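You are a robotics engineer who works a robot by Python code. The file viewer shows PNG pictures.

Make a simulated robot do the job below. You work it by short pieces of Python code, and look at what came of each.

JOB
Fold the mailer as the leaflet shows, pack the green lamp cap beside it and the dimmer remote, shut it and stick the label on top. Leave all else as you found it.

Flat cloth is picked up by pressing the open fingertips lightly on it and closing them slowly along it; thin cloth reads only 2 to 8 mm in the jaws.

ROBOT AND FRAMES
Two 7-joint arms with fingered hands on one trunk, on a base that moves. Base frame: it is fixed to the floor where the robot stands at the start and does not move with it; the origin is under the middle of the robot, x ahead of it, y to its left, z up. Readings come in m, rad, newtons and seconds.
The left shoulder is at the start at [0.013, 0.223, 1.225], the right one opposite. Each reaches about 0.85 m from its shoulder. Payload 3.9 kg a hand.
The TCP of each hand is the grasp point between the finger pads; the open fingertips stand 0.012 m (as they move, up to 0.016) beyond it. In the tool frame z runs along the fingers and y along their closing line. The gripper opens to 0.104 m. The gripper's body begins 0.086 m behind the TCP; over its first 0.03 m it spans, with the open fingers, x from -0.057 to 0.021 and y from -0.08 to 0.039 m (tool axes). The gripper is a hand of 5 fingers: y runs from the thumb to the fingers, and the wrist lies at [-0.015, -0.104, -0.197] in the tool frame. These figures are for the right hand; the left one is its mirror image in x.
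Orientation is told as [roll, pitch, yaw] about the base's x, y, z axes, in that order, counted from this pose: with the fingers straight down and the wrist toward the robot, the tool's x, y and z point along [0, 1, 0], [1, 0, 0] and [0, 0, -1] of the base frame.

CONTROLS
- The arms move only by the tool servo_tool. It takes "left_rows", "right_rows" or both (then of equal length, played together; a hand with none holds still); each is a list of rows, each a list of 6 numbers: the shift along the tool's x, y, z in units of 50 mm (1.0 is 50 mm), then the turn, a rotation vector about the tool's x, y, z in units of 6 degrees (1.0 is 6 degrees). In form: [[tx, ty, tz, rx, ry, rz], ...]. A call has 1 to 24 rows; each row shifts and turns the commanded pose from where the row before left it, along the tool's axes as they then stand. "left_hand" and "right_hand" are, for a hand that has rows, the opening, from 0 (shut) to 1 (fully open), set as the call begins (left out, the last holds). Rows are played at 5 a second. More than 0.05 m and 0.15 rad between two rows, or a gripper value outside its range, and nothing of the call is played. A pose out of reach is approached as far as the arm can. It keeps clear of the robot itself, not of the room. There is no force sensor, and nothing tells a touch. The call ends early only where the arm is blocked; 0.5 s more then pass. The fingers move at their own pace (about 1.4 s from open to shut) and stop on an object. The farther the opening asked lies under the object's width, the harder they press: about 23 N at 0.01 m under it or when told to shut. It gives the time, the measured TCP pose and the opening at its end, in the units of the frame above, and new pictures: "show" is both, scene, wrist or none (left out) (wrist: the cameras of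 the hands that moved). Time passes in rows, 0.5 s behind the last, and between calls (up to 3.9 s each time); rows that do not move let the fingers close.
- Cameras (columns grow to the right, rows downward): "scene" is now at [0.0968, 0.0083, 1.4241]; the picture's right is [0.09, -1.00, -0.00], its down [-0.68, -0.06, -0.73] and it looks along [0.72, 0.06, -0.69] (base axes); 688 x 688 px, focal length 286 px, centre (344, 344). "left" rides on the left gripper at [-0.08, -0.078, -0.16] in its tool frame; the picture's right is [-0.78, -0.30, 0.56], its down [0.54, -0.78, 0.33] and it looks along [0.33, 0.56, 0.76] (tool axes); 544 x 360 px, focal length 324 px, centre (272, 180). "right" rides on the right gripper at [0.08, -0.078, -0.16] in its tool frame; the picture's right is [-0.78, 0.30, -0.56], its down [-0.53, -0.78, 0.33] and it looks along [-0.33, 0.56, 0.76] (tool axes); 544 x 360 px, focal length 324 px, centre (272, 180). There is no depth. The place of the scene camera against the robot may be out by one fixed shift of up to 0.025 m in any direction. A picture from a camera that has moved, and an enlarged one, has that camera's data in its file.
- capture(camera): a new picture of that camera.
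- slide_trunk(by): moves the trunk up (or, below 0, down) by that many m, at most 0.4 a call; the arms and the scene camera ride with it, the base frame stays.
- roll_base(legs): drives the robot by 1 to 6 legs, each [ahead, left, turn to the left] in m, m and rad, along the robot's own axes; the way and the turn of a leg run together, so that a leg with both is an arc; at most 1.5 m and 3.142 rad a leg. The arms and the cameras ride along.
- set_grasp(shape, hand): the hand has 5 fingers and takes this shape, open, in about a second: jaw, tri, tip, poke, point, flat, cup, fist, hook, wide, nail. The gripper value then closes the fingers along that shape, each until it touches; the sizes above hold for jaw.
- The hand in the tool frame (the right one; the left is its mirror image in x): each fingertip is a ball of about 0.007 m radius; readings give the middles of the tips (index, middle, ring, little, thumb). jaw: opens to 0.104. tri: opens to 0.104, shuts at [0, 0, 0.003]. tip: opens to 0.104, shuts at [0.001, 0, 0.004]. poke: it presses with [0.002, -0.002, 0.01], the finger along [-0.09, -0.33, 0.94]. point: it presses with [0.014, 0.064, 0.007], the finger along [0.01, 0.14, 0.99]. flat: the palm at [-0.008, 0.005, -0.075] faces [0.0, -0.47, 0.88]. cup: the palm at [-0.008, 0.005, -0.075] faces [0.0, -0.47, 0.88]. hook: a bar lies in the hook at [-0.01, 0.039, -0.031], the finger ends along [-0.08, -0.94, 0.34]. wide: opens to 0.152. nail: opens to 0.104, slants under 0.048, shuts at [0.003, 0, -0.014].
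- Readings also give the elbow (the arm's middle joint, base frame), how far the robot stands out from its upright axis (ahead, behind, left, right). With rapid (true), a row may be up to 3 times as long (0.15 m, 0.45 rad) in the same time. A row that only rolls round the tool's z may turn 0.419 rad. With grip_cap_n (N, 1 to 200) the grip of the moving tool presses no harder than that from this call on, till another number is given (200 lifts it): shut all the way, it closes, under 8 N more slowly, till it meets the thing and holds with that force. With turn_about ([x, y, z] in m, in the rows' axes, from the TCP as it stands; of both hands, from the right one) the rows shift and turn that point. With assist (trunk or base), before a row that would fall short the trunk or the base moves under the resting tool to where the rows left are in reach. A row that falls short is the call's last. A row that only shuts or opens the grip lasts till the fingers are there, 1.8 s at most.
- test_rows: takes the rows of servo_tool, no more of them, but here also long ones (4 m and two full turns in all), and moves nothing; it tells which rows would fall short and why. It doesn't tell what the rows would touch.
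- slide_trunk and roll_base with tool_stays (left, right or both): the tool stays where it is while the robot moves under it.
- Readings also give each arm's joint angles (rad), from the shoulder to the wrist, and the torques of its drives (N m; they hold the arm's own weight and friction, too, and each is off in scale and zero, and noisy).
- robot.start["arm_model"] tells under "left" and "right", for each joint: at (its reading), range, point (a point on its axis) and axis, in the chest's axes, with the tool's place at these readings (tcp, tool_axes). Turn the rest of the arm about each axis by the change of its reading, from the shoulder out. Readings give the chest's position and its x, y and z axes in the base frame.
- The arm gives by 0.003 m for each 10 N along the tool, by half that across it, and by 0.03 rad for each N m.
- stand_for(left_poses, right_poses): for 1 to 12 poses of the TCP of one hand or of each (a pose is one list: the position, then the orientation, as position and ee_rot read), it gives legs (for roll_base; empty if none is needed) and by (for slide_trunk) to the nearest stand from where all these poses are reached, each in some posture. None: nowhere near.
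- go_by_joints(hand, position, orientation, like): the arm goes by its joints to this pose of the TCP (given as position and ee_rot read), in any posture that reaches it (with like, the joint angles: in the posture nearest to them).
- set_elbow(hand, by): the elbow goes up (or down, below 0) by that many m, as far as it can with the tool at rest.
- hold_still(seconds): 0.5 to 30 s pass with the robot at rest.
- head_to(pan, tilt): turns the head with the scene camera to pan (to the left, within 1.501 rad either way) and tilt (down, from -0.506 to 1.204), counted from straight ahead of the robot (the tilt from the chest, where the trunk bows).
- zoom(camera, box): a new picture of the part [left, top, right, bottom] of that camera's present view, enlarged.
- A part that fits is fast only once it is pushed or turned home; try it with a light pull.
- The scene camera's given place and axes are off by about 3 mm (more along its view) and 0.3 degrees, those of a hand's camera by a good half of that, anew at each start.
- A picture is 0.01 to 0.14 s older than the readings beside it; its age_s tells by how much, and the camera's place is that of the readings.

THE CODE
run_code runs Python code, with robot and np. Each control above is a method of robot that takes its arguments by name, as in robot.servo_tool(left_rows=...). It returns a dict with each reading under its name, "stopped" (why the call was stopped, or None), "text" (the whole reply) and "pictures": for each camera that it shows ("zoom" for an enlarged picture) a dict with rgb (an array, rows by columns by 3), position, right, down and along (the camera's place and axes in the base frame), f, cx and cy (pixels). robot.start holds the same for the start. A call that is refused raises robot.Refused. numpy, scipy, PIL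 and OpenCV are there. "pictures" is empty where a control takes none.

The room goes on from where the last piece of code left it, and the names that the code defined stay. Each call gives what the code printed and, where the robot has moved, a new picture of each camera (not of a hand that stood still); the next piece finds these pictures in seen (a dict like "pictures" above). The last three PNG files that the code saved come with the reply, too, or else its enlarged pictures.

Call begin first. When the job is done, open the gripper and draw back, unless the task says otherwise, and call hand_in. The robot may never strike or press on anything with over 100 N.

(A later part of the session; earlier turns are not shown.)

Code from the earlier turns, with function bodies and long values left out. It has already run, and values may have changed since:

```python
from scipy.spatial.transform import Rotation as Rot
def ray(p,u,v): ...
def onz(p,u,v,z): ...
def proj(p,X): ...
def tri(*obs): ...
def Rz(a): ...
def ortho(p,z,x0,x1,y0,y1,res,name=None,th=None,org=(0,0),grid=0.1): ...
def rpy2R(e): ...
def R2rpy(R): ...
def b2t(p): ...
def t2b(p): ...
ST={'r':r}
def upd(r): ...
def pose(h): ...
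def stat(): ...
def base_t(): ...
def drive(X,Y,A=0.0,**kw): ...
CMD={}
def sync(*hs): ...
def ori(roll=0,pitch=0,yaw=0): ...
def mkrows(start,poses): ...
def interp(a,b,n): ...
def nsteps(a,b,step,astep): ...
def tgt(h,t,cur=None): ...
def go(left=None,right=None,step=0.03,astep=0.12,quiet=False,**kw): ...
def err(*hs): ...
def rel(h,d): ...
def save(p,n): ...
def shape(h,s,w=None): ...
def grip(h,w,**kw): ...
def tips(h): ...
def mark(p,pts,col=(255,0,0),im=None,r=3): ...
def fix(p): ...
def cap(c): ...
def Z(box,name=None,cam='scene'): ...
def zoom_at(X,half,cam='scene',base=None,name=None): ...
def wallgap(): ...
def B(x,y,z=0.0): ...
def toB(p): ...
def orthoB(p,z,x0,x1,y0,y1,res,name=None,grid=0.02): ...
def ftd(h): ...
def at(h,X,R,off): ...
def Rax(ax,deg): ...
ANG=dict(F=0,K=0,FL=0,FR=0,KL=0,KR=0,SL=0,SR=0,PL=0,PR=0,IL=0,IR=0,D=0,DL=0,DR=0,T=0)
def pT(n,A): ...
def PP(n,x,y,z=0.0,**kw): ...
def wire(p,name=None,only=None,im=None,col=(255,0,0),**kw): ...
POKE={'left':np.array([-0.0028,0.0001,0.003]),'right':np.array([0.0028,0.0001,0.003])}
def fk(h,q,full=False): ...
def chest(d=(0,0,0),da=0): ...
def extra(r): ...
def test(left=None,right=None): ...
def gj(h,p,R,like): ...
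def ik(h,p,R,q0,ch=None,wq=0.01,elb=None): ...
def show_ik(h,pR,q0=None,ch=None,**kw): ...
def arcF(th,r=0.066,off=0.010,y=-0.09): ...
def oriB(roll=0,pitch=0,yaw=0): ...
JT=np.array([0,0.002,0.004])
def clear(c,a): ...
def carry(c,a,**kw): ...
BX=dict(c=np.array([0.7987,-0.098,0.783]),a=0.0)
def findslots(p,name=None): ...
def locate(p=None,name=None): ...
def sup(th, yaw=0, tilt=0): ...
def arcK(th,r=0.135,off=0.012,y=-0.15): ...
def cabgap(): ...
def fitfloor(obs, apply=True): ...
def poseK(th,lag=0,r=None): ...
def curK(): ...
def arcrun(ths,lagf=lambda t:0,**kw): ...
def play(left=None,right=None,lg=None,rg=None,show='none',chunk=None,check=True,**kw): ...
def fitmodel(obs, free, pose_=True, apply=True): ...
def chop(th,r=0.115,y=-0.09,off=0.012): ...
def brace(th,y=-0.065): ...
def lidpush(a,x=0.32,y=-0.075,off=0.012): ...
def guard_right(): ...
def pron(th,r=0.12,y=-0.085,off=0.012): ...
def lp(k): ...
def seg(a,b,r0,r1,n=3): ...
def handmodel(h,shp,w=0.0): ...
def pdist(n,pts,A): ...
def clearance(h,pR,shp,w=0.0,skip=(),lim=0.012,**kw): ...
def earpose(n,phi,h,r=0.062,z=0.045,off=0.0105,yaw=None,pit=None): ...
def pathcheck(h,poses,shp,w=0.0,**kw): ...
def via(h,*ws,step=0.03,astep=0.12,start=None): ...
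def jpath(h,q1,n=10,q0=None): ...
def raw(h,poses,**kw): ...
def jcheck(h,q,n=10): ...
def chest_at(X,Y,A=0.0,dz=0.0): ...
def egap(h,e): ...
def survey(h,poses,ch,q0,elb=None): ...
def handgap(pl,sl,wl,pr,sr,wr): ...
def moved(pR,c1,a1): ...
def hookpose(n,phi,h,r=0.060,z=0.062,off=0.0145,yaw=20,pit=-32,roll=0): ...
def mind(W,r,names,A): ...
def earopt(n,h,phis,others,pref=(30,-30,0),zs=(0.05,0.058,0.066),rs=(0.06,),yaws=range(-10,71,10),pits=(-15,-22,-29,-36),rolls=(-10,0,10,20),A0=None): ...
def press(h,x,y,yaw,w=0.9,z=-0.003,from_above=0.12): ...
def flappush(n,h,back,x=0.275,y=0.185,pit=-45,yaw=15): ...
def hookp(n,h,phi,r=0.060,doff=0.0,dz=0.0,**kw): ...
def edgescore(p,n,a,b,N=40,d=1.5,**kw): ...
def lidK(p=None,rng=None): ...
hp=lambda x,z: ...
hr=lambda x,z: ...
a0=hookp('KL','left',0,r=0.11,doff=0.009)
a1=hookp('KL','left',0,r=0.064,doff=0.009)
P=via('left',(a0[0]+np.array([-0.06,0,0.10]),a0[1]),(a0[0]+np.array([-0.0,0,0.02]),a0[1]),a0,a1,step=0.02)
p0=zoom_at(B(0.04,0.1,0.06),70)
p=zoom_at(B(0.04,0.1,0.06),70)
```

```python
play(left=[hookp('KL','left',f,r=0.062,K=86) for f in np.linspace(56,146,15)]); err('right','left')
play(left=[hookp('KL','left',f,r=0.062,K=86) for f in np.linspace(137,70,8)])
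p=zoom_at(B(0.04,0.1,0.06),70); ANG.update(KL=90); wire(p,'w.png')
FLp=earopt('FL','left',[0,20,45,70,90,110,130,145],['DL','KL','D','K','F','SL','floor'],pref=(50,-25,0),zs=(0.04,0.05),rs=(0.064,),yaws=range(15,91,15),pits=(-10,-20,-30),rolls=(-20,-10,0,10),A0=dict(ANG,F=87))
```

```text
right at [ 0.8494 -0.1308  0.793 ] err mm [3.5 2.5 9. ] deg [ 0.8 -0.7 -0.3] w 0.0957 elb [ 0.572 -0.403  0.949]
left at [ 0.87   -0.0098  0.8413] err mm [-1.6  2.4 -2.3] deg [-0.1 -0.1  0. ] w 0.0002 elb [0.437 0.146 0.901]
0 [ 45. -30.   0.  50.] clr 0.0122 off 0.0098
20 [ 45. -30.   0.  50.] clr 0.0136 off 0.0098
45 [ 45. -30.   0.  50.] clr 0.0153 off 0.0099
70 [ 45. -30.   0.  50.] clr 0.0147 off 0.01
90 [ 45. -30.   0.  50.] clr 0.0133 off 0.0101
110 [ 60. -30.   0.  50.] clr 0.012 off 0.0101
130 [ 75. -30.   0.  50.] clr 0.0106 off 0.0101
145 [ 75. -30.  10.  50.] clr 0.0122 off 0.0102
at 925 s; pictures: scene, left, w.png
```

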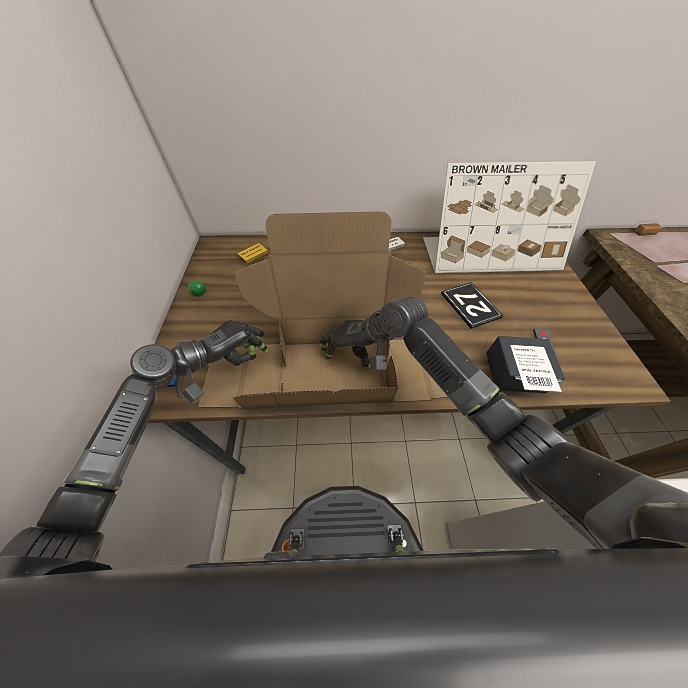

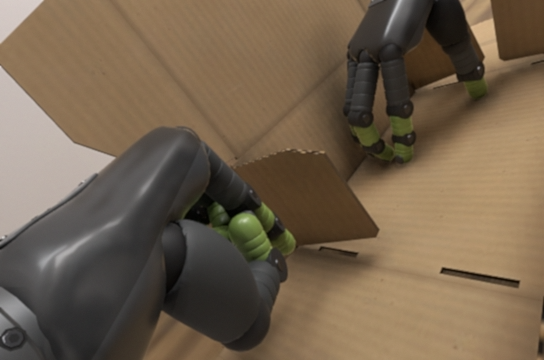

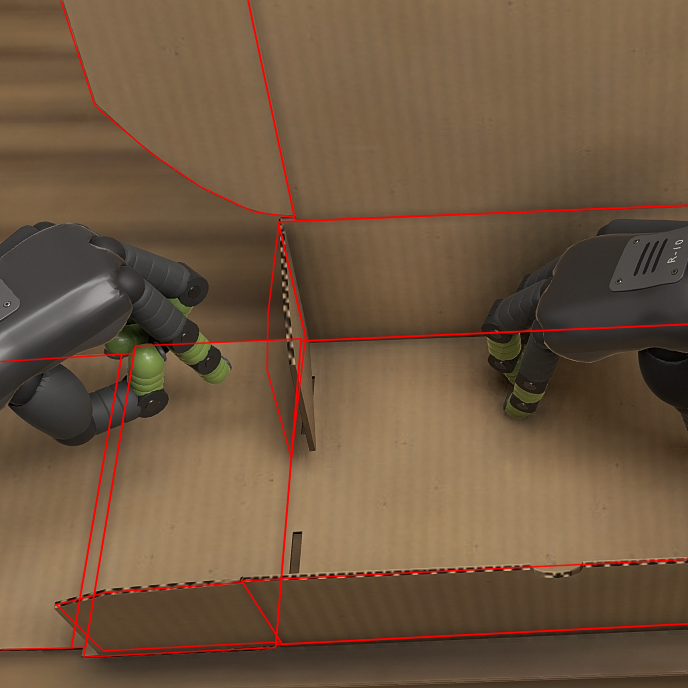

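```python
ANG.update(KL=99)
FK={'phi':[0,45,90,110,130,145],'yaw':[40,45,50,60,73,76],'pit':[-30]*6,'roll':[0,0,0,0,3,8]}
def frontp(n,h,phi,r=0.063,z=0.047,doff=0.0,**kw):
    g=lambda k: np.interp(phi,FK['phi'],FK[k]); sy=1 if n[1]=='L' else -1
    R=Rz(BX['a']-np.radians(sy*g('yaw')))@ori(-sy*g('roll'),g('pit'),0)
    return at(h,PP(n,-(0.0875+z),sy*(0.132+r),-0.01-doff,**dict(kw,**{n:phi})),R,POKE[h])
ps=[frontp('FL','left',f,F=87) for f in (-15,0,45,90,110,130,145)]
survey('left',ps,chest(),ST['r']['left_joint angles'])
for f in (0,45,90,110,120,130,145):
    pR=frontp('FL','left',f,F=88); print(f,clearance('left',pR,'poke',FL=f,F=88),handgap(pR,'poke',0,CMD['right'],'jaw',0.9))
s0=frontp('FL','left',0,doff=0.015)
P=via('left',rel('left',(-0.02,0.02,0.07)),(s0[0]+np.array([-0.005,0,0.075]),s0[1]),s0)
print(pathcheck('left',P,'poke'),test(left=P+ps))
```

```text
[-0.55  0.44  0.15  2.13  1.34 -0.68 -1.  ] 0.0 0.0 elb [0.266 0.245 0.965] gap 0.075 wr [0.567 0.218 0.95 ]
[-0.49  0.46  0.14  2.1   1.34 -0.7  -0.98] 0.0 0.0 elb [0.281 0.249 0.959] gap 0.071 wr [0.583 0.224 0.951]
[-0.28  0.49  0.06  1.97  1.36 -0.78 -0.97] 0.0 0.0 elb [0.342 0.257 0.943] gap 0.063 wr [0.643 0.225 0.953]
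[-0.13  0.46 -0.06  1.9   1.3  -0.84 -0.95] 0.0 0.0 elb [0.385 0.245 0.931] gap 0.075 wr [0.682 0.194 0.954]
[-0.02  0.46 -0.12  1.82  1.41 -0.95 -1.07] 0.0 0.0 elb [0.415 0.246 0.931] gap 0.074 wr [0.711 0.189 0.954]
[ 0.13  0.46 -0.2   1.67  1.55 -1.17 -1.2 ] 0.0 0.0 elb [0.458 0.244 0.935] gap 0.076 wr [0.755 0.185 0.953]
[ 0.19  0.45 -0.24  1.61  1.59 -1.26 -1.19] 0.0 0.0 elb [0.476 0.239 0.936] gap 0.081 wr [0.772 0.176 0.95 ]
0 {'FL': (0, (-3, 0, 3))} 0.2
45 {'FL': (0, (-3, 0, 3))} 0.164
90 {'FL': (0, (-3, 0, 3))} 0.116
110 {'FL': (0, (-3, 0, 3))} 0.097
120 {'FL': (0, (-3, 0, 3)), 'KL': (10, (30, 25, -36))} 0.09
130 {'FL': (0, (-3, 0, 3)), 'KL': (8, (48, 20, -46))} 0.084
145 {'FL': (0, (-3, 0, 3)), 'KL': (10, (43, 6, -51))} 0.073
{'FL': 2} {}
at 925 s; pictures: scene
```

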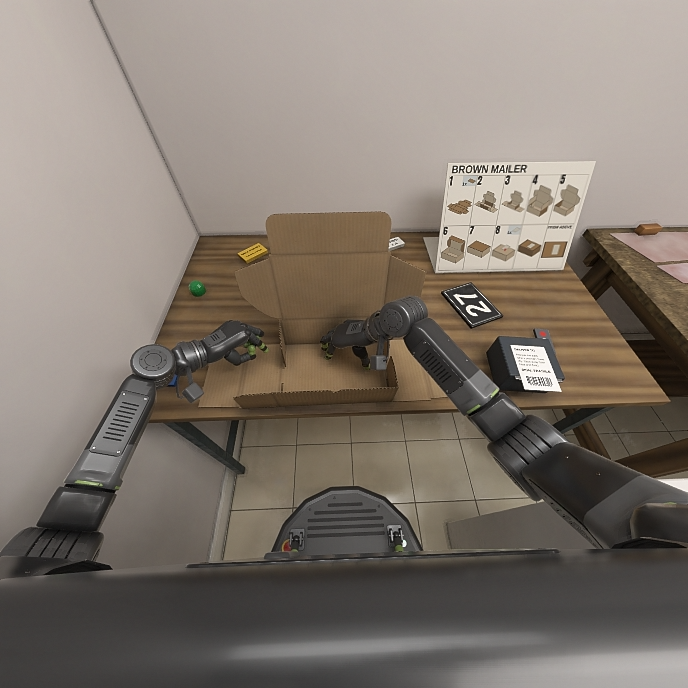

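```python
P=via('left',rel('left',(-0.01,0.02,0.09)),(s0[0]+np.array([-0.005,0,0.09]),s0[1]),s0)
print(pathcheck('left',P,'poke'))
play(left=P); err('left')
play(left=[frontp('FL','left',f,F=np.interp(f,[0,20],[84,88])) for f in np.arange(0,51,5)]); err('left','right')
p=zoom_at(B(-0.02,0.1,0.06),70); wire(p,'w.png',FL=50,F=88)
```

```text
{'FL': 2}
left elbow gap 0.043 -> 0.093
left at [0.7011 0.0953 0.8306] err mm [-2.9  2.2  0.8] deg [-0.4  0.  -0.3] w 0.0002 elb [0.262 0.212 0.95 ]
left at [0.7747 0.0797 0.8321] err mm [ 0.3  0.1 -1.9] deg [-0.1  0.3 -0. ] w 0.0002 elb [0.347 0.224 0.926]
right at [ 0.8478 -0.1314  0.7936] err mm [1.9 1.9 9.6] deg [ 0.6 -0.8 -0.3] w 0.0948 elb [ 0.572 -0.401  0.948]
at 937 s; pictures: scene, left, w.png
```

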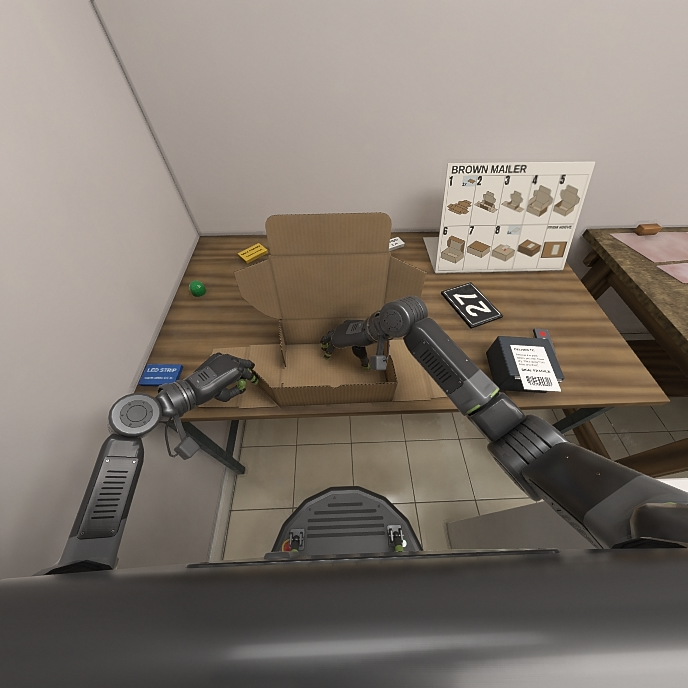

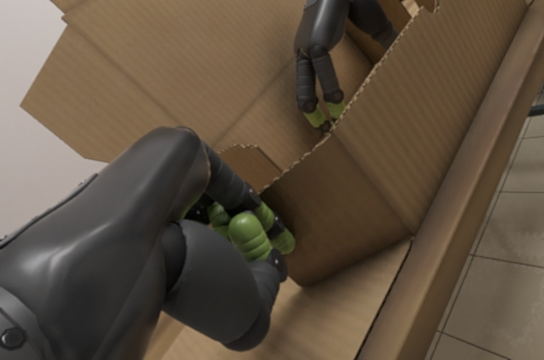

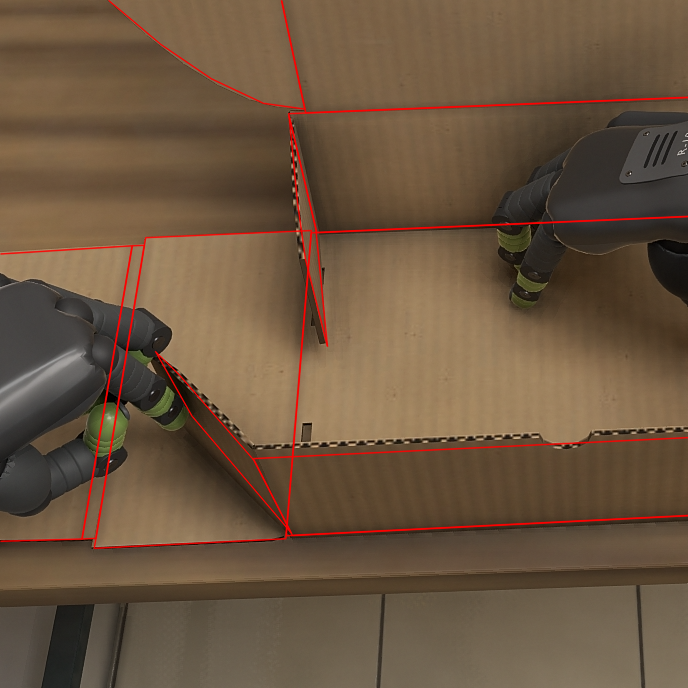

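```python
play(left=[frontp('FL','left',f,F=89) for f in np.linspace(56,143,15)]); err('left','right')
play(left=[frontp('FL','left',f,F=88) for f in np.linspace(135,70,8)])
go(left=rel('left',(-0.01,0.03,0.06)))
p=zoom_at(B(0.0,0.06,0.06),80); ANG.update(FL=90); wire(p,'w.png',F=86); save(p,'z.png')
```

```text
left at [ 0.7823 -0.012   0.8344] err mm [-0.9  1.6  1.4] deg [ 0.   0.1 -0. ] w 0.0002 elb [0.474 0.23  0.933]
right at [ 0.848  -0.1312  0.7936] err mm [2.1 2.  9.6] deg [ 0.6 -0.8 -0.3] w 0.0946 elb [ 0.569 -0.403  0.948]
left at [0.7767 0.0911 0.8963] err mm [-2.1 -1.6  1.8] deg [ 0.  0. -0.] w 0.0002 elb [0.366 0.254 0.94 ]
at 947 s; pictures: scene, left, w.png, z.png
```

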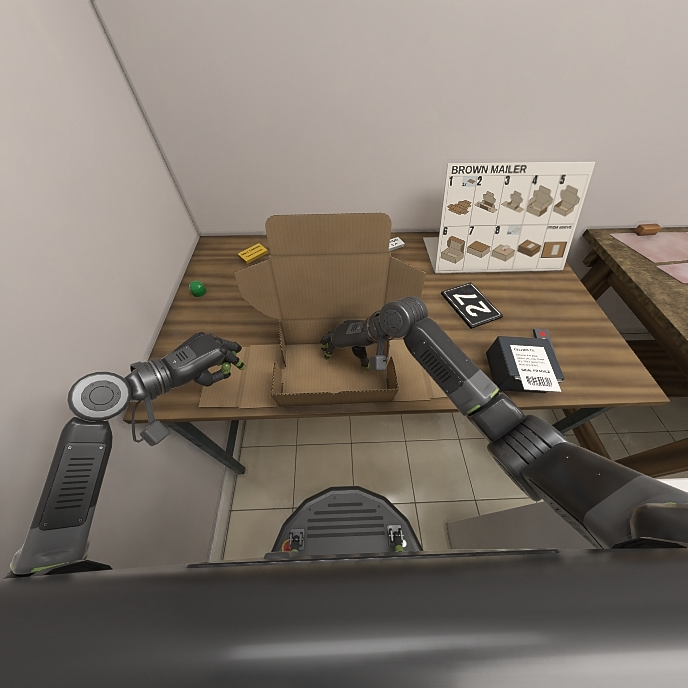

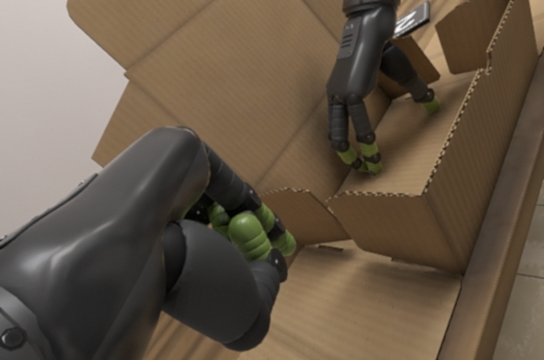

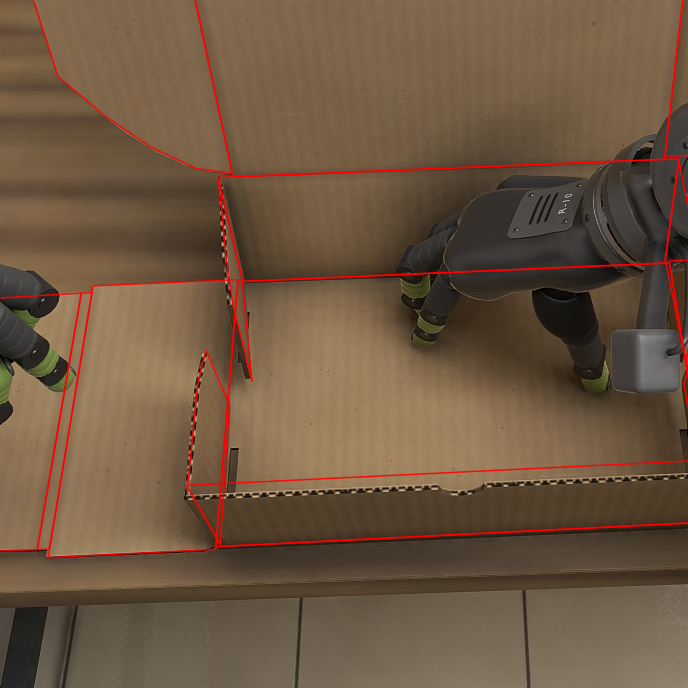

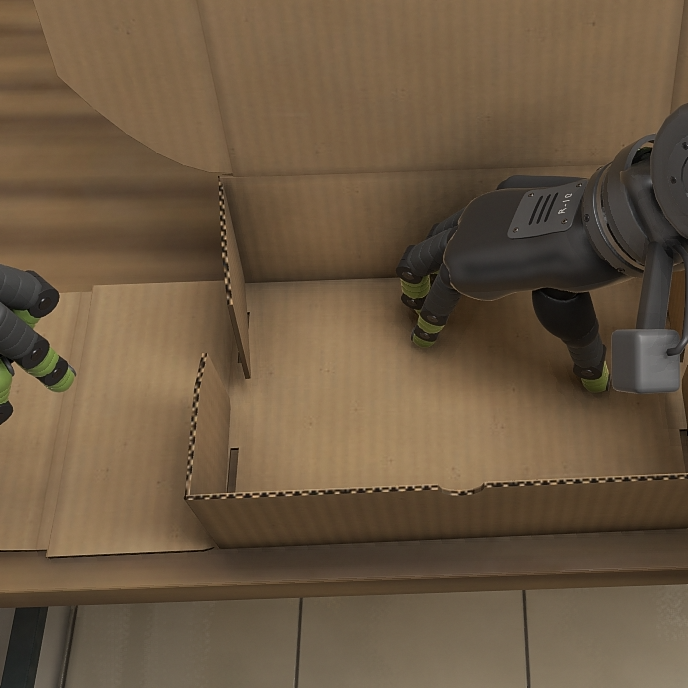

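```python
fitmodel([(p,187,496,'F',-0.176,0.132),(p,204,354,'FL',-0.158,0.2145),(p,220,177,'K',0.1755,0.132),(p,247,378,'KL',0.091,0.2145),(p,49,557,'SL',-0.089,0.2245),(p,93,285,'SL',0.089,0.2245),(p,58,76,'DL',0.25,0.2025)],['F','FL','K','KL','D'])
go(right=rel('right',(-0.005,0,0.022)),quiet=True); grip('right',0.4); go(right=rel('right',(-0.03,0,0.13)))
go(left=(np.array([0.82,0.09,0.98]),ori(0,-15,-35)))
drive(0.31,-0.11,0.0); sync(); shape('left','jaw',0.3); stat()
gr=(B(-0.093,0.0,0.055),oriB(0,0,0))
P=via('right',(gr[0]+np.array([0,0,0.075]),gr[1]),gr); print(pathcheck('right',P,'jaw',0.4))
survey('right',[P[-4],gr,(gr[0]+np.array([-0.055,0,0]),gr[1])],chest(),ST['r']['right_joint angles'])
p=locate(); wire(p,'w.png')
```

```text
c [ 0.8254 -0.1029  0.783 ] a 0.0224 {'F': np.float64(82.1), 'FL': np.float64(89.9), 'K': np.float64(81.9), 'KL': np.float64(96.9), 'D': np.float64(0.2)} res [0.2 0.5 1.2 1.  0.  0.4 0.3]
right at [ 0.8104 -0.1324  0.9369] err mm [-0.5  0.9  0.9] deg [-0.2  0.  -0.1] w 0.0413 elb [ 0.603 -0.412  0.973]
left elbow gap 0.050 -> 0.113
left at [0.8197 0.09   0.9784] err mm [-0.3  0.  -1.6] deg [-0.4  0.2 -0.2] w 0.0002 elb [0.488 0.214 0.929]
left p [0.7363 0.1052 0.9779] rpy [ -0.4 -15.1 -34.7] w 0.0309 jaw elb [0.405 0.228 0.931] q [0.218, 0.354, 0.129, 2.197, 0.838, -1.546, -0.297]
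right p [ 0.731  -0.1179  0.9356] rpy [ 0.1  0.2 69.2] w 0.0413 jaw elb [ 0.523 -0.403  0.973] q [0.627, 0.244, -0.606, 1.864, 0.867, -1.576, -0.307]
base [ 0.311  -0.1132] 0.009 chest [ 0.2856 -0.1105  1.2253] t 959.5 out [0.488, 0.342, 0.403, 0.36] trunk [-0.34, 0.051]
{}
[ 0.44 -0.01 -0.74  1.96 -0.15 -1.79  0.68] 0.0 0.0 elb [ 0.476 -0.316  0.934] gap 0.169 wr [ 0.628 -0.122  1.11 ]
[ 0.34  0.05 -0.77  1.84 -0.18 -1.57  0.74] 0.0 0.0 elb [ 0.445 -0.334  0.919] gap 0.151 wr [ 0.628 -0.122  1.035]
[ 0.23  0.08 -0.85  1.99 -0.26 -1.63  0.78] 0.0 0.0 elb [ 0.41  -0.343  0.908] gap 0.142 wr [ 0.573 -0.122  1.035]
slots []
at 960 s; pictures: scene, right, left, w.png
```

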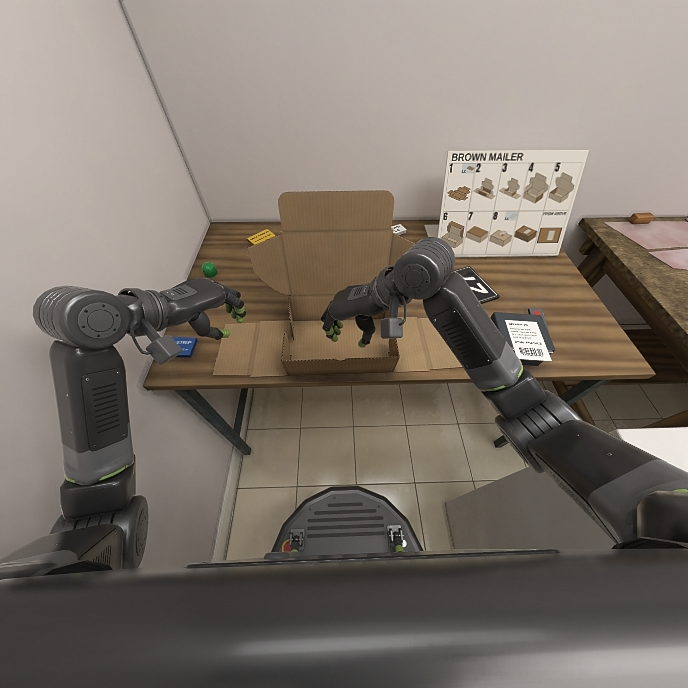

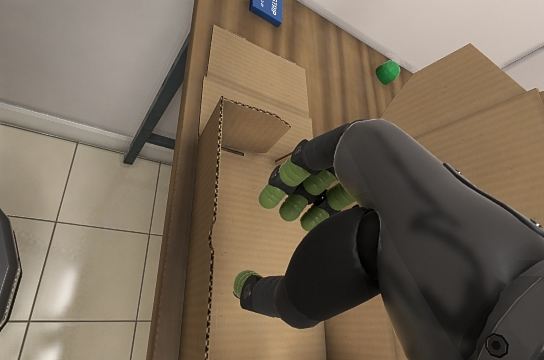

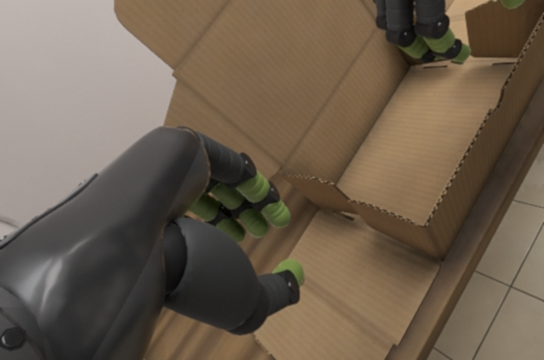

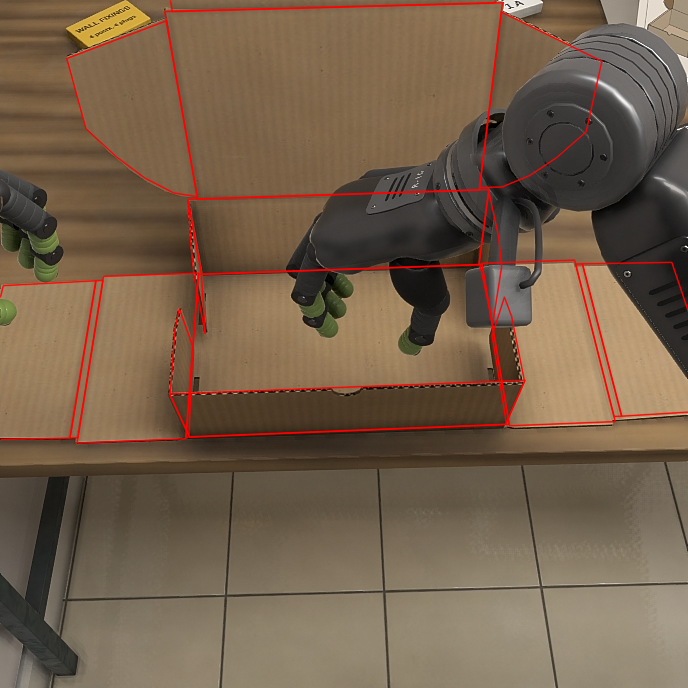

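```python
gr=(B(-0.090,0.0,0.052),oriB(0,0,0))
play(right=via('right',(gr[0]+np.array([0,0,0.078]),gr[1]),gr)); err('right')
play(right=[CMD['right']]*12,rg=0.0); print(ftd('right').round(4))
c1=np.array([0.771,-0.10,0.783])
go(right=moved(CMD['right'],c1,0.0),step=0.008)
BX.update(c=c1.copy(),a=0.0)
p=zoom_at(B(0,0,0.03),115); wire(p,'w.png',F=90)
```

```text
right at [ 0.7337 -0.1072  0.8368] err mm [-1.8 -2.3  1.8] deg [ 0.1 -0.1  0. ] w 0.0413 elb [ 0.5   -0.385  0.952]
[[ 0.0083  0.0049  0.0031]
 [-0.0099  0.0048  0.0033]
 [-0.0277  0.0038 -0.0002]
 [-0.0419  0.0039 -0.0125]
 [ 0.0011 -0.0084  0.0019]]
right at [ 0.6783 -0.1004  0.836 ] err mm [-2.7 -0.4  1. ] deg [ 0.1 -0.2 -0.1] w 0.002 elb [ 0.477 -0.386  0.94 ]
at 971 s; pictures: scene, right, w.png
```

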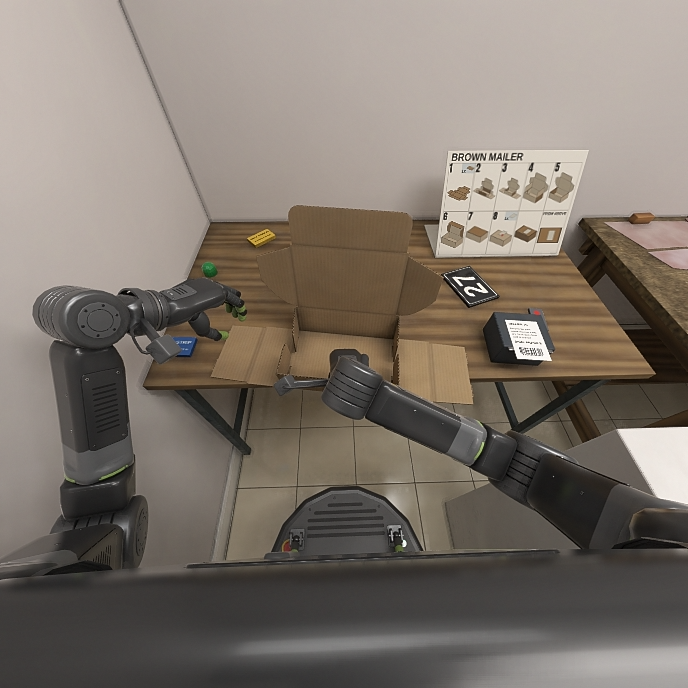

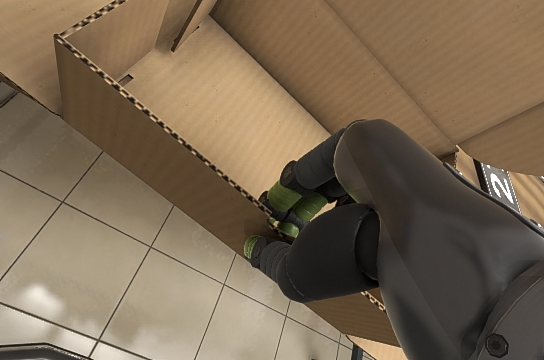

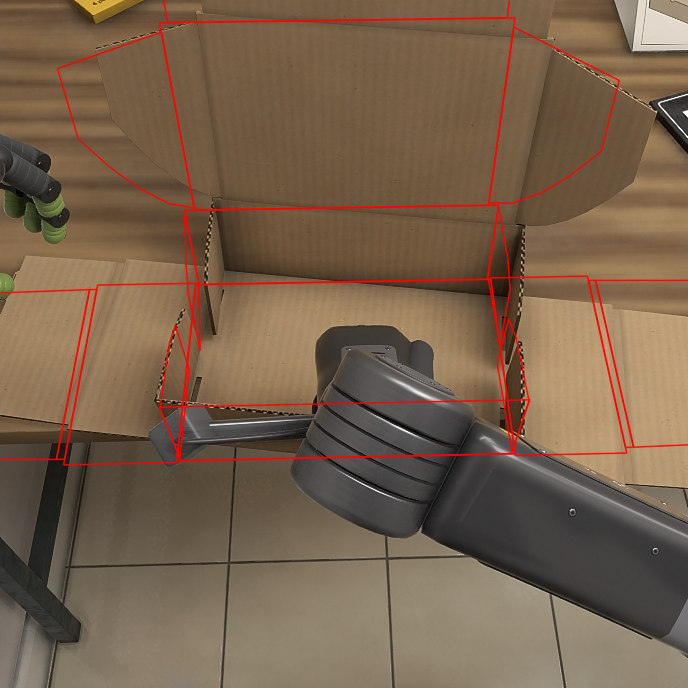

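```python
go(right=(rel('right',(0,-0.004,0)),ori(0,0,8.5)),astep=0.02)
p0=zoom_at(B(0,0,0.03),115); wire(p0,'w0.png',F=90)
play(right=[CMD['right']]*3,rg=0.45)
go(right=rel('right',(0,0,0.075)),quiet=True)
go(right=(np.array([0.70,-0.33,0.98]),ori(0,-25,20)))
p=zoom_at(B(0,0,0.03),115); wire(p,'w.png',F=86); save(p,'z.png')
```

```text
right at [ 0.6786 -0.1035  0.8381] err mm [-2.4  0.5  3.1] deg [ 0.  -0.1 -0.2] w 0.0004 elb [ 0.479 -0.405  0.942]
right elbow gap 0.032 -> 0.075 [ 0.442 -0.41   0.927]
right elbow gap 0.046 -> 0.114 [ 0.388 -0.371  0.906]
right elbow gap 0.049 -> 0.118 [ 0.346 -0.367  0.896]
right elbow gap 0.046 -> 0.119 [ 0.329 -0.366  0.899]
right at [ 0.6974 -0.3286  0.9808] err mm [-2.6  1.4  0.8] deg [ 0.1 -0.3 -0.1] w 0.0442 elb [ 0.318 -0.405  0.905]
at 986 s; pictures: scene, right, w0.png, w.png, z.png
```

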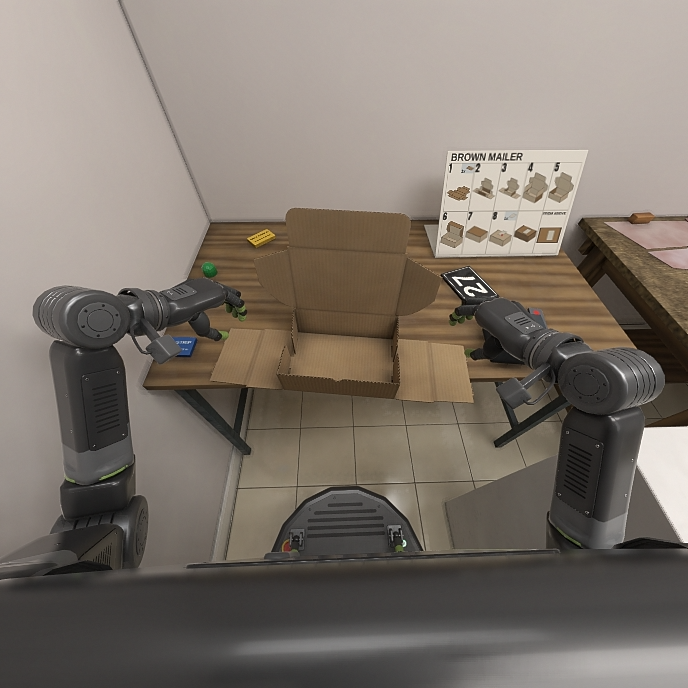

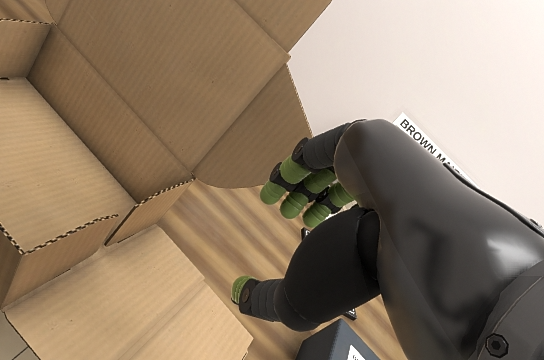

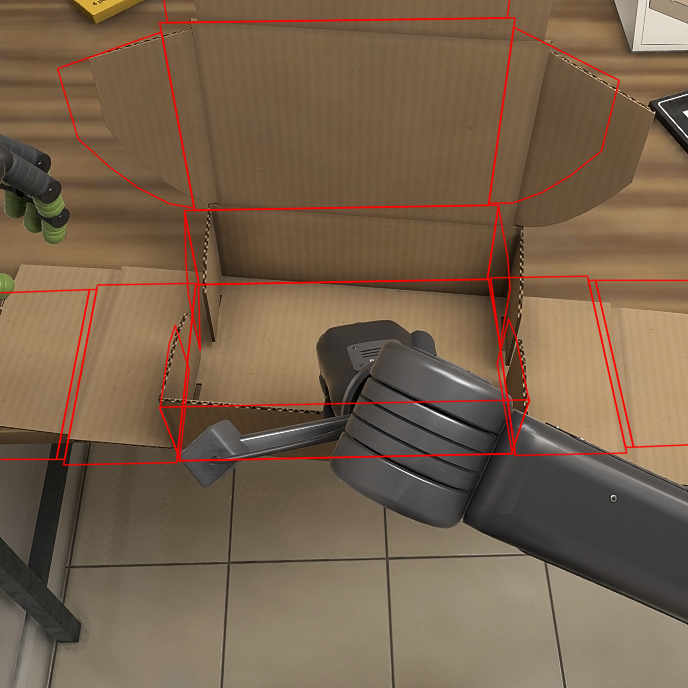

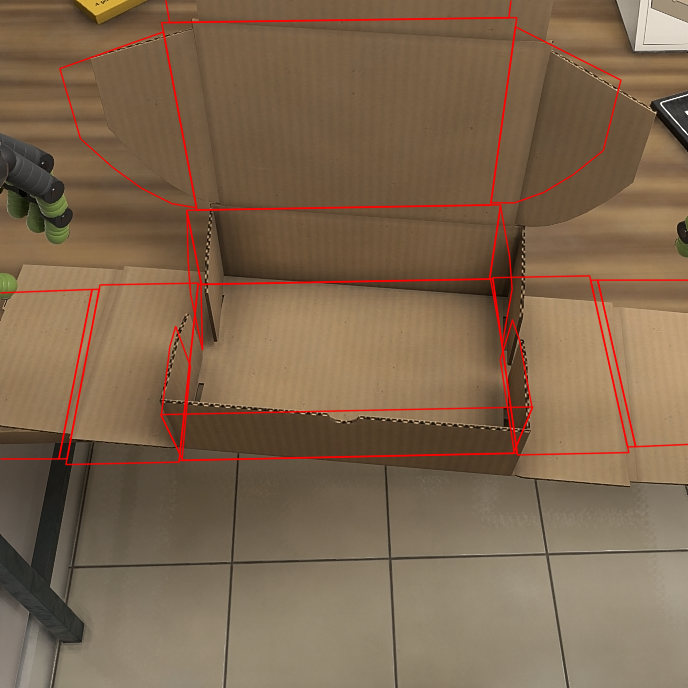

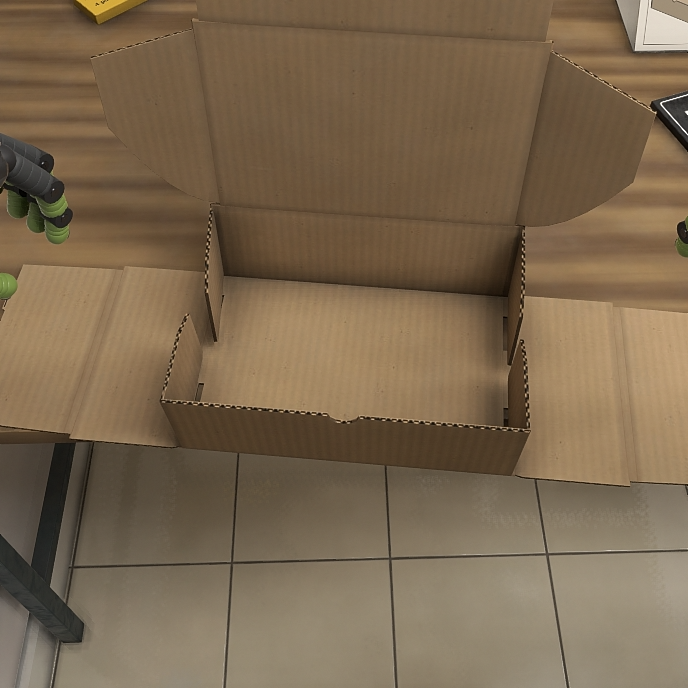

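```python
BX['a']=-0.1; ANG['F']=89
fitmodel([(p,163,401,'F',-0.176,0.132),(p,529,431,'F',-0.176,-0.132),(p,187,315,'FL',-0.158,0.2145),(p,521,340,'FR',-0.158,-0.2145),(p,211,204,'K',0.1755,0.132),(p,524,227,'K',0.1755,-0.132),(p,215,341,'KL',0.091,0.2145),(p,511,363,'KR',0.091,-0.2145),(p,70,439,'SL',-0.089,0.2245),(p,125,267,'SL',0.089,0.2245),(p,630,486,'SR',-0.089,-0.2245),(p,612,302,'SR',0.089,-0.2245),(p,91,58,'DL',0.311,0.2025),(p,656,113,'DR',0.311,-0.2025),(p,193,19,'D',0.345,0.1235),(p,552,41,'D',0.345,-0.1235)],['F','FL','FR','K','KL','KR','D','DR'])
def Rx(d): return Rot.from_euler('x',d,degrees=True).as_matrix()
def Ry(d): return Rot.from_euler('y',d,degrees=True).as_matrix()
def shakeR(h,yaw,down,roll):
    s=1 if h=='right' else -1
    return Rz(BX['a']+np.radians(s*yaw))@Ry(down)@Rx(s*roll)@ori(0,-90,0)
def liftp(h,S,x=-0.068,r=0.07,gap=0.0,yaw=25,down=10,roll=80):
    n='SR' if h=='right' else 'SL'; sy=-1 if h=='right' else 1
    return at(h,PP(n,x,sy*(0.135+r),-0.0105-gap,**{n:S}),shakeR(h,yaw,down,roll),POKE[h])
for S in (0,10,30,60,88):
    pR=liftp('right',S,x=np.interp(S,[0,10,20],[-0.066,-0.066,-0.062])); print(S,pR[0].round(3),clearance('right',pR,'poke',SR=S))
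survey('right',[liftp('right',S) for S in (0,30,60,88)],chest(),[0.0,0.2,0,1.7,0,0,0])
for S in (60,70,80,88):
    W=np.array([PP('DR',x,-y) for x,y in ((0.183,0.143),(0.2,0.165),(0.222,0.184),(0.25,0.2025),(0.28,0.2025))]); print(S,np.array([toB(w) for w in W])[:,0].round(4)); break
```

```text
c [ 0.7673 -0.1078  0.783 ] a -0.1136 {'F': np.float64(85.6), 'FL': np.float64(90.3), 'FR': np.float64(92.6), 'K': np.float64(84.1), 'KL': np.float64(97.1), 'KR': np.float64(91.5), 'D': np.float64(-0.1), 'DR': np.float64(19.3)} res [2.4 1.3 0.4 0.2 0.8 2.3 1.  2.1 0.3 0.9 1.1 1.4 0.6 1.  1.  0.4]
0 [ 0.675 -0.305  0.77 ] {'SR': (-7, (5, 11, -26)), 'PR': (-6, (5, 11, -26)), 'IR': (-2, (5, 11, -26))}
10 [ 0.675 -0.306  0.783] {'SR': (-5, (5, 11, -26)), 'PR': (-5, (5, 11, -26)), 'IR': (-3, (5, 11, -26))}
30 [ 0.68  -0.302  0.807] {'SR': (0, (3, 0, 3)), 'PR': (2, (5, 11, -26)), 'IR': (2, (5, 11, -26))}
60 [ 0.682 -0.28   0.836] {'SR': (0, (3, 0, 3)), 'PR': (10, (4, 5, -11)), 'IR': (11, (13, 0, -39))}
88 [ 0.686 -0.249  0.85 ] {'F': (11, (12, -28, -45)), 'FR': (7, (3, 0, 3)), 'SR': (0, (3, 0, 3))}
[-0.47 -0.15 -0.02  1.57  0.53  0.55  0.72] 0.0 0.0 elb [ 0.193 -0.284  0.929] gap 0.201 wr [ 0.452 -0.273  0.772]
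[-0.53 -0.21 -0.01  1.73  0.53  0.45  0.66] 0.0 0.0 elb [ 0.179 -0.267  0.939] gap 0.218 wr [ 0.452 -0.269  0.809]
[-0.56 -0.29 -0.02  1.83  0.5   0.38  0.59] 0.0 0.0 elb [ 0.173 -0.24   0.95 ] gap 0.245 wr [ 0.455 -0.248  0.838]
[-0.57 -0.35 -0.09  1.85  0.54  0.39  0.48] 0.0 0.0 elb [ 0.174 -0.221  0.957] gap 0.264 wr [ 0.458 -0.217  0.852]
60 [0.0909 0.0854 0.0814 0.0782 0.0814]
at 986 s; pictures: none, as the robot has not moved
```

```python
drive(0.275,-0.105,0.0); sync(); shape('right','poke')
go(left=at('left',B(-0.01,0.05,0.17),oriB(0,0,-50),JT))
press('left',0.008,0.025,-62)
f0=flappush('DR','right',-0.03)
P=via('right',(f0[0]+np.array([-0.03,0,0.0]),f0[1]),f0); print(pathcheck('right',P,'poke')); play(right=P)
go(right=at('right',PP('DR',0.275,-0.185,0.0075,K=77),f0[1],POKE['right']),step=0.01)
go(right=(f0[0]+np.array([-0.04,-0.02,0]),f0[1]))
p=zoom_at(B(0.03,0,0.1),110); wire(p,'w.png',K=79)
```

```text
left at [ 0.7627 -0.0552  0.9589] err mm [0.8 0.1 1.9] deg [-0.1  0.2 -0.2] w 0.0319 elb [0.507 0.178 0.99 ]
path {}
clr {'floor': (3, (-6, 54, 4)), 'K': (11, (46, 58, -58)), 'table': 6}
left at [ 0.7801 -0.0801  0.7925] err mm [2.8 1.9 8.5] deg [-0.7 -0.7 -0.1] w 0.0924 elb [0.484 0.169 0.97 ]
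{}
right at [ 0.8487 -0.3022  0.9759] err mm [ 1.1 -1.8  2. ] deg [-0.  -0.1 -0.3] w 0.0002 elb [ 0.368 -0.401  0.918]
right at [ 0.7535 -0.3157  0.9704] err mm [-0.9 -1.3 -4. ] deg [-0.1  0.  -0.3] w 0.0002 elb [ 0.277 -0.419  0.909]
at 1009 s; pictures: scene, right, left, w.png
```

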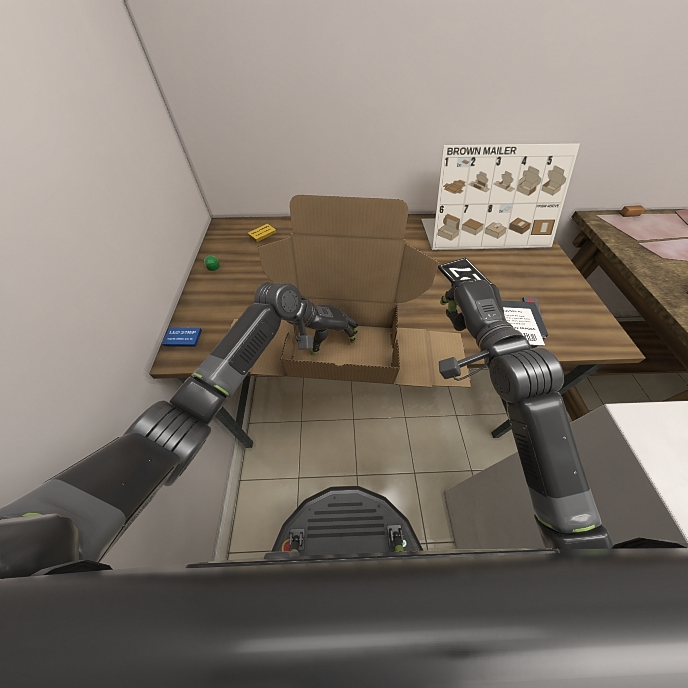

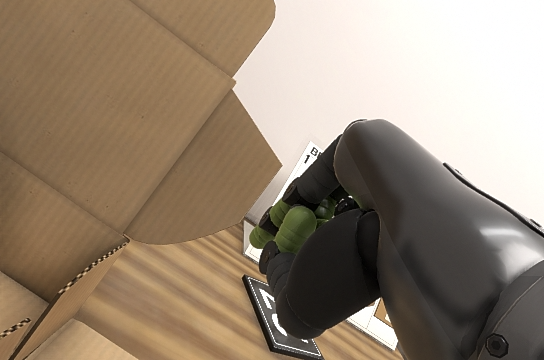

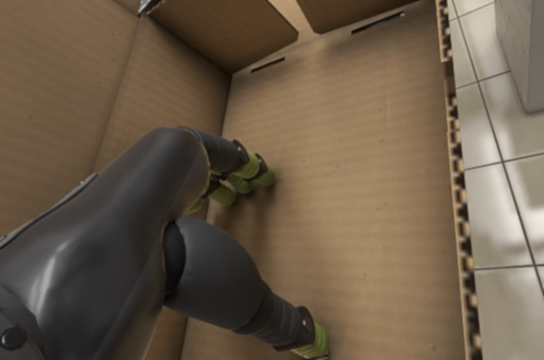

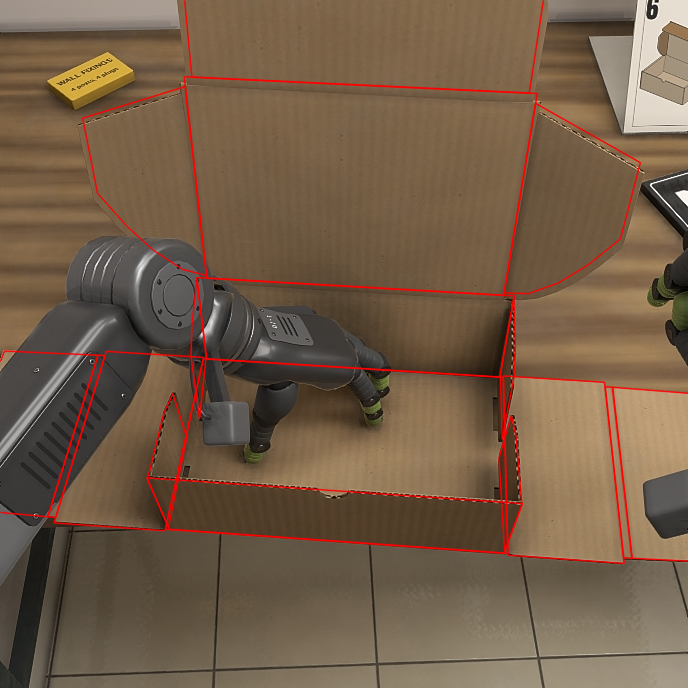

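```python
ANG['K']=80.5
kw=dict(yaw=20,down=5,roll=85)
u0=liftp('right',0,x=-0.115,gap=0.008,**kw); u1=liftp('right',0,x=-0.064,gap=0.008,**kw)
P=via('right',(u0[0]+np.array([0.04,-0.01,0.13]),u0[1]),(u0[0]+np.array([0,0,0.06]),u0[1]),u0,u1)
print(pathcheck('right',P,'poke'),test(right=P),u1[0])
survey('right',[P[i] for i in range(0,len(P),4)]+[u1],chest(),ST['r']['right_joint angles'])
```

```text
{'SR': 2, 'PR': 2, 'IR': 4} {'right hand would fall short': 'row 14, 15, 16, 17, 18, 19 (row 14: joint 7 at its end (1 is at the shoulder); short by 0.005 m and 0.052 rad; another posture of the arm reaches the last pose; with assist the robot looks for a place from which the rows are in reach)'} [ 0.6773 -0.3051  0.762 ]
[-0.13  0.22 -0.02  2.2   0.17 -0.57  0.16] 0.0 0.0 elb [ 0.26  -0.396  0.907] gap 0.089 wr [ 0.536 -0.358  1.025]
[-0.3  -0.05  0.07  2.15  0.23 -0.27  0.26] 0.0 0.0 elb [ 0.206 -0.311  0.909] gap 0.174 wr [ 0.502 -0.338  0.969]
[-0.4  -0.25  0.09  2.06  0.35 -0.01  0.39] 0.0 0.0 elb [ 0.177 -0.248  0.928] gap 0.237 wr [ 0.474 -0.305  0.922]
[-0.48 -0.35  0.06  1.98  0.69  0.21  0.38] 0.0 0.0 elb [ 0.16  -0.214  0.945] gap 0.271 wr [ 0.454 -0.266  0.891]
[-0.54 -0.22 -0.05  1.74  0.67  0.54  0.63] 0.0 0.0 elb [ 0.136 -0.253  0.945] gap 0.232 wr [ 0.41  -0.246  0.815]
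[-0.31 -0.16 -0.04  1.4   0.67  0.65  0.72] 0.0 0.0 elb [ 0.203 -0.273  0.914] gap 0.212 wr [ 0.46  -0.251  0.755]
[-0.31 -0.16 -0.04  1.4   0.67  0.65  0.72] 0.0 0.0 elb [ 0.203 -0.273  0.914] gap 0.212 wr [ 0.46  -0.251  0.755]
at 1009 s; pictures: scene
```

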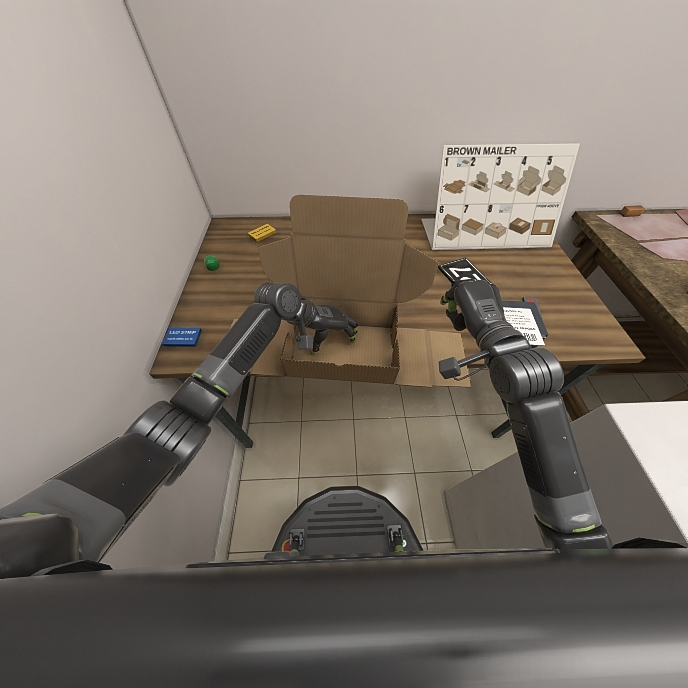

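```python
mid_=(u0[0]+np.array([0.03,-0.02,0.08]),u0[1])
q=show_ik('right',mid_,[-0.45,0.0,0,1.9,0.7,0.4,0.5],elb=(0.18,-0.36,0.92))
gj('right',mid_[0],mid_[1],q); stat(); err('left')
P=via('right',(u0[0]+np.array([0,0,0.04]),u0[1]),u0,u1)
L=[liftp('right',S,x=np.interp(S,[0,10,25],[-0.064,-0.064,-0.060]),gap=np.interp(S,[0,10,30],[0.003,0.002,0]),**kw) for S in np.arange(0,89,4)]
print(pathcheck('right',P,'poke'),test(right=P+L))
```

```text
right q [-0.46  0.01 -0.2   1.79  1.19  0.64  0.26] err 0.0 0.0 elbow [ 0.156 -0.324  0.926] wrist [ 0.44  -0.266  0.835]
{}
left p [ 0.7798 -0.0821  0.7927] rpy [  0.4  -0.9 -68.5] w 0.0947 jaw elb [0.489 0.167 0.971] q [0.623, 0.185, -0.625, 1.269, 0.899, -1.176, -0.731]
right p [ 0.6568 -0.3198  0.8416] rpy [ 85.2  -5.3 -76.3] w 0.0002 poke elb [ 0.161 -0.335  0.921] q [-0.445, 0.038, -0.232, 1.791, 1.223, 0.677, 0.237]
base [ 0.2747 -0.108 ] -0.005 chest [ 0.2462 -0.1037  1.2257] t 1011.4 out [0.574, 0.343, 0.347, 0.286] trunk [-0.34, 0.052]
left at [ 0.7798 -0.0821  0.7927] err mm [ 2.5 -0.2  8.7] deg [-0.7 -0.7  0. ] w 0.0947 elb [0.489 0.167 0.971]
{'SR': 2, 'PR': 2, 'IR': 4} {}
at 1011 s; pictures: scene, right
```

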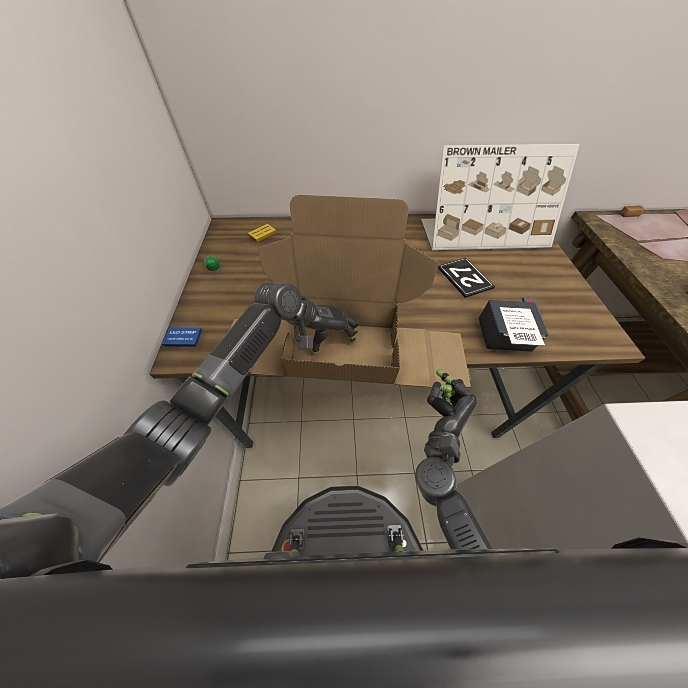

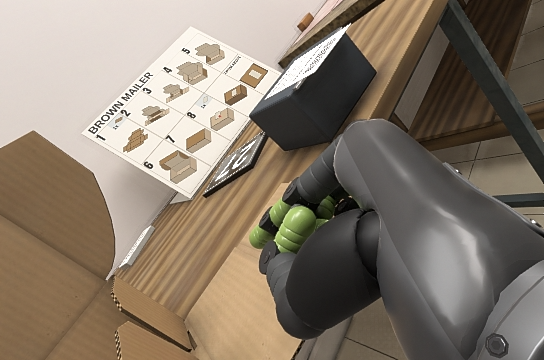

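```python
play(right=P); err('right')
pr=cap('right'); wire(pr,'w0.png')
play(right=L[:12]); err('right','left')
p=zoom_at(B(0.0,-0.12,0.05),70); wire(p,'w.png',SR=44)
```

```text
right at [ 0.6765 -0.3046  0.7616] err mm [-0.9  0.5 -0.4] deg [ 0.3 -0.   0.4] w 0.0002 elb [ 0.225 -0.376  0.907]
right at [ 0.6831 -0.292   0.8231] err mm [0.4 1.3 1.6] deg [0.4 0.1 0.4] w 0.0002 elb [ 0.218 -0.383  0.909]
left at [ 0.7799 -0.0822  0.7928] err mm [ 2.6 -0.2  8.8] deg [-0.5 -0.6  0. ] w 0.0945 elb [0.487 0.168 0.97 ]
at 1016 s; pictures: scene, right, w0.png, w.png
```

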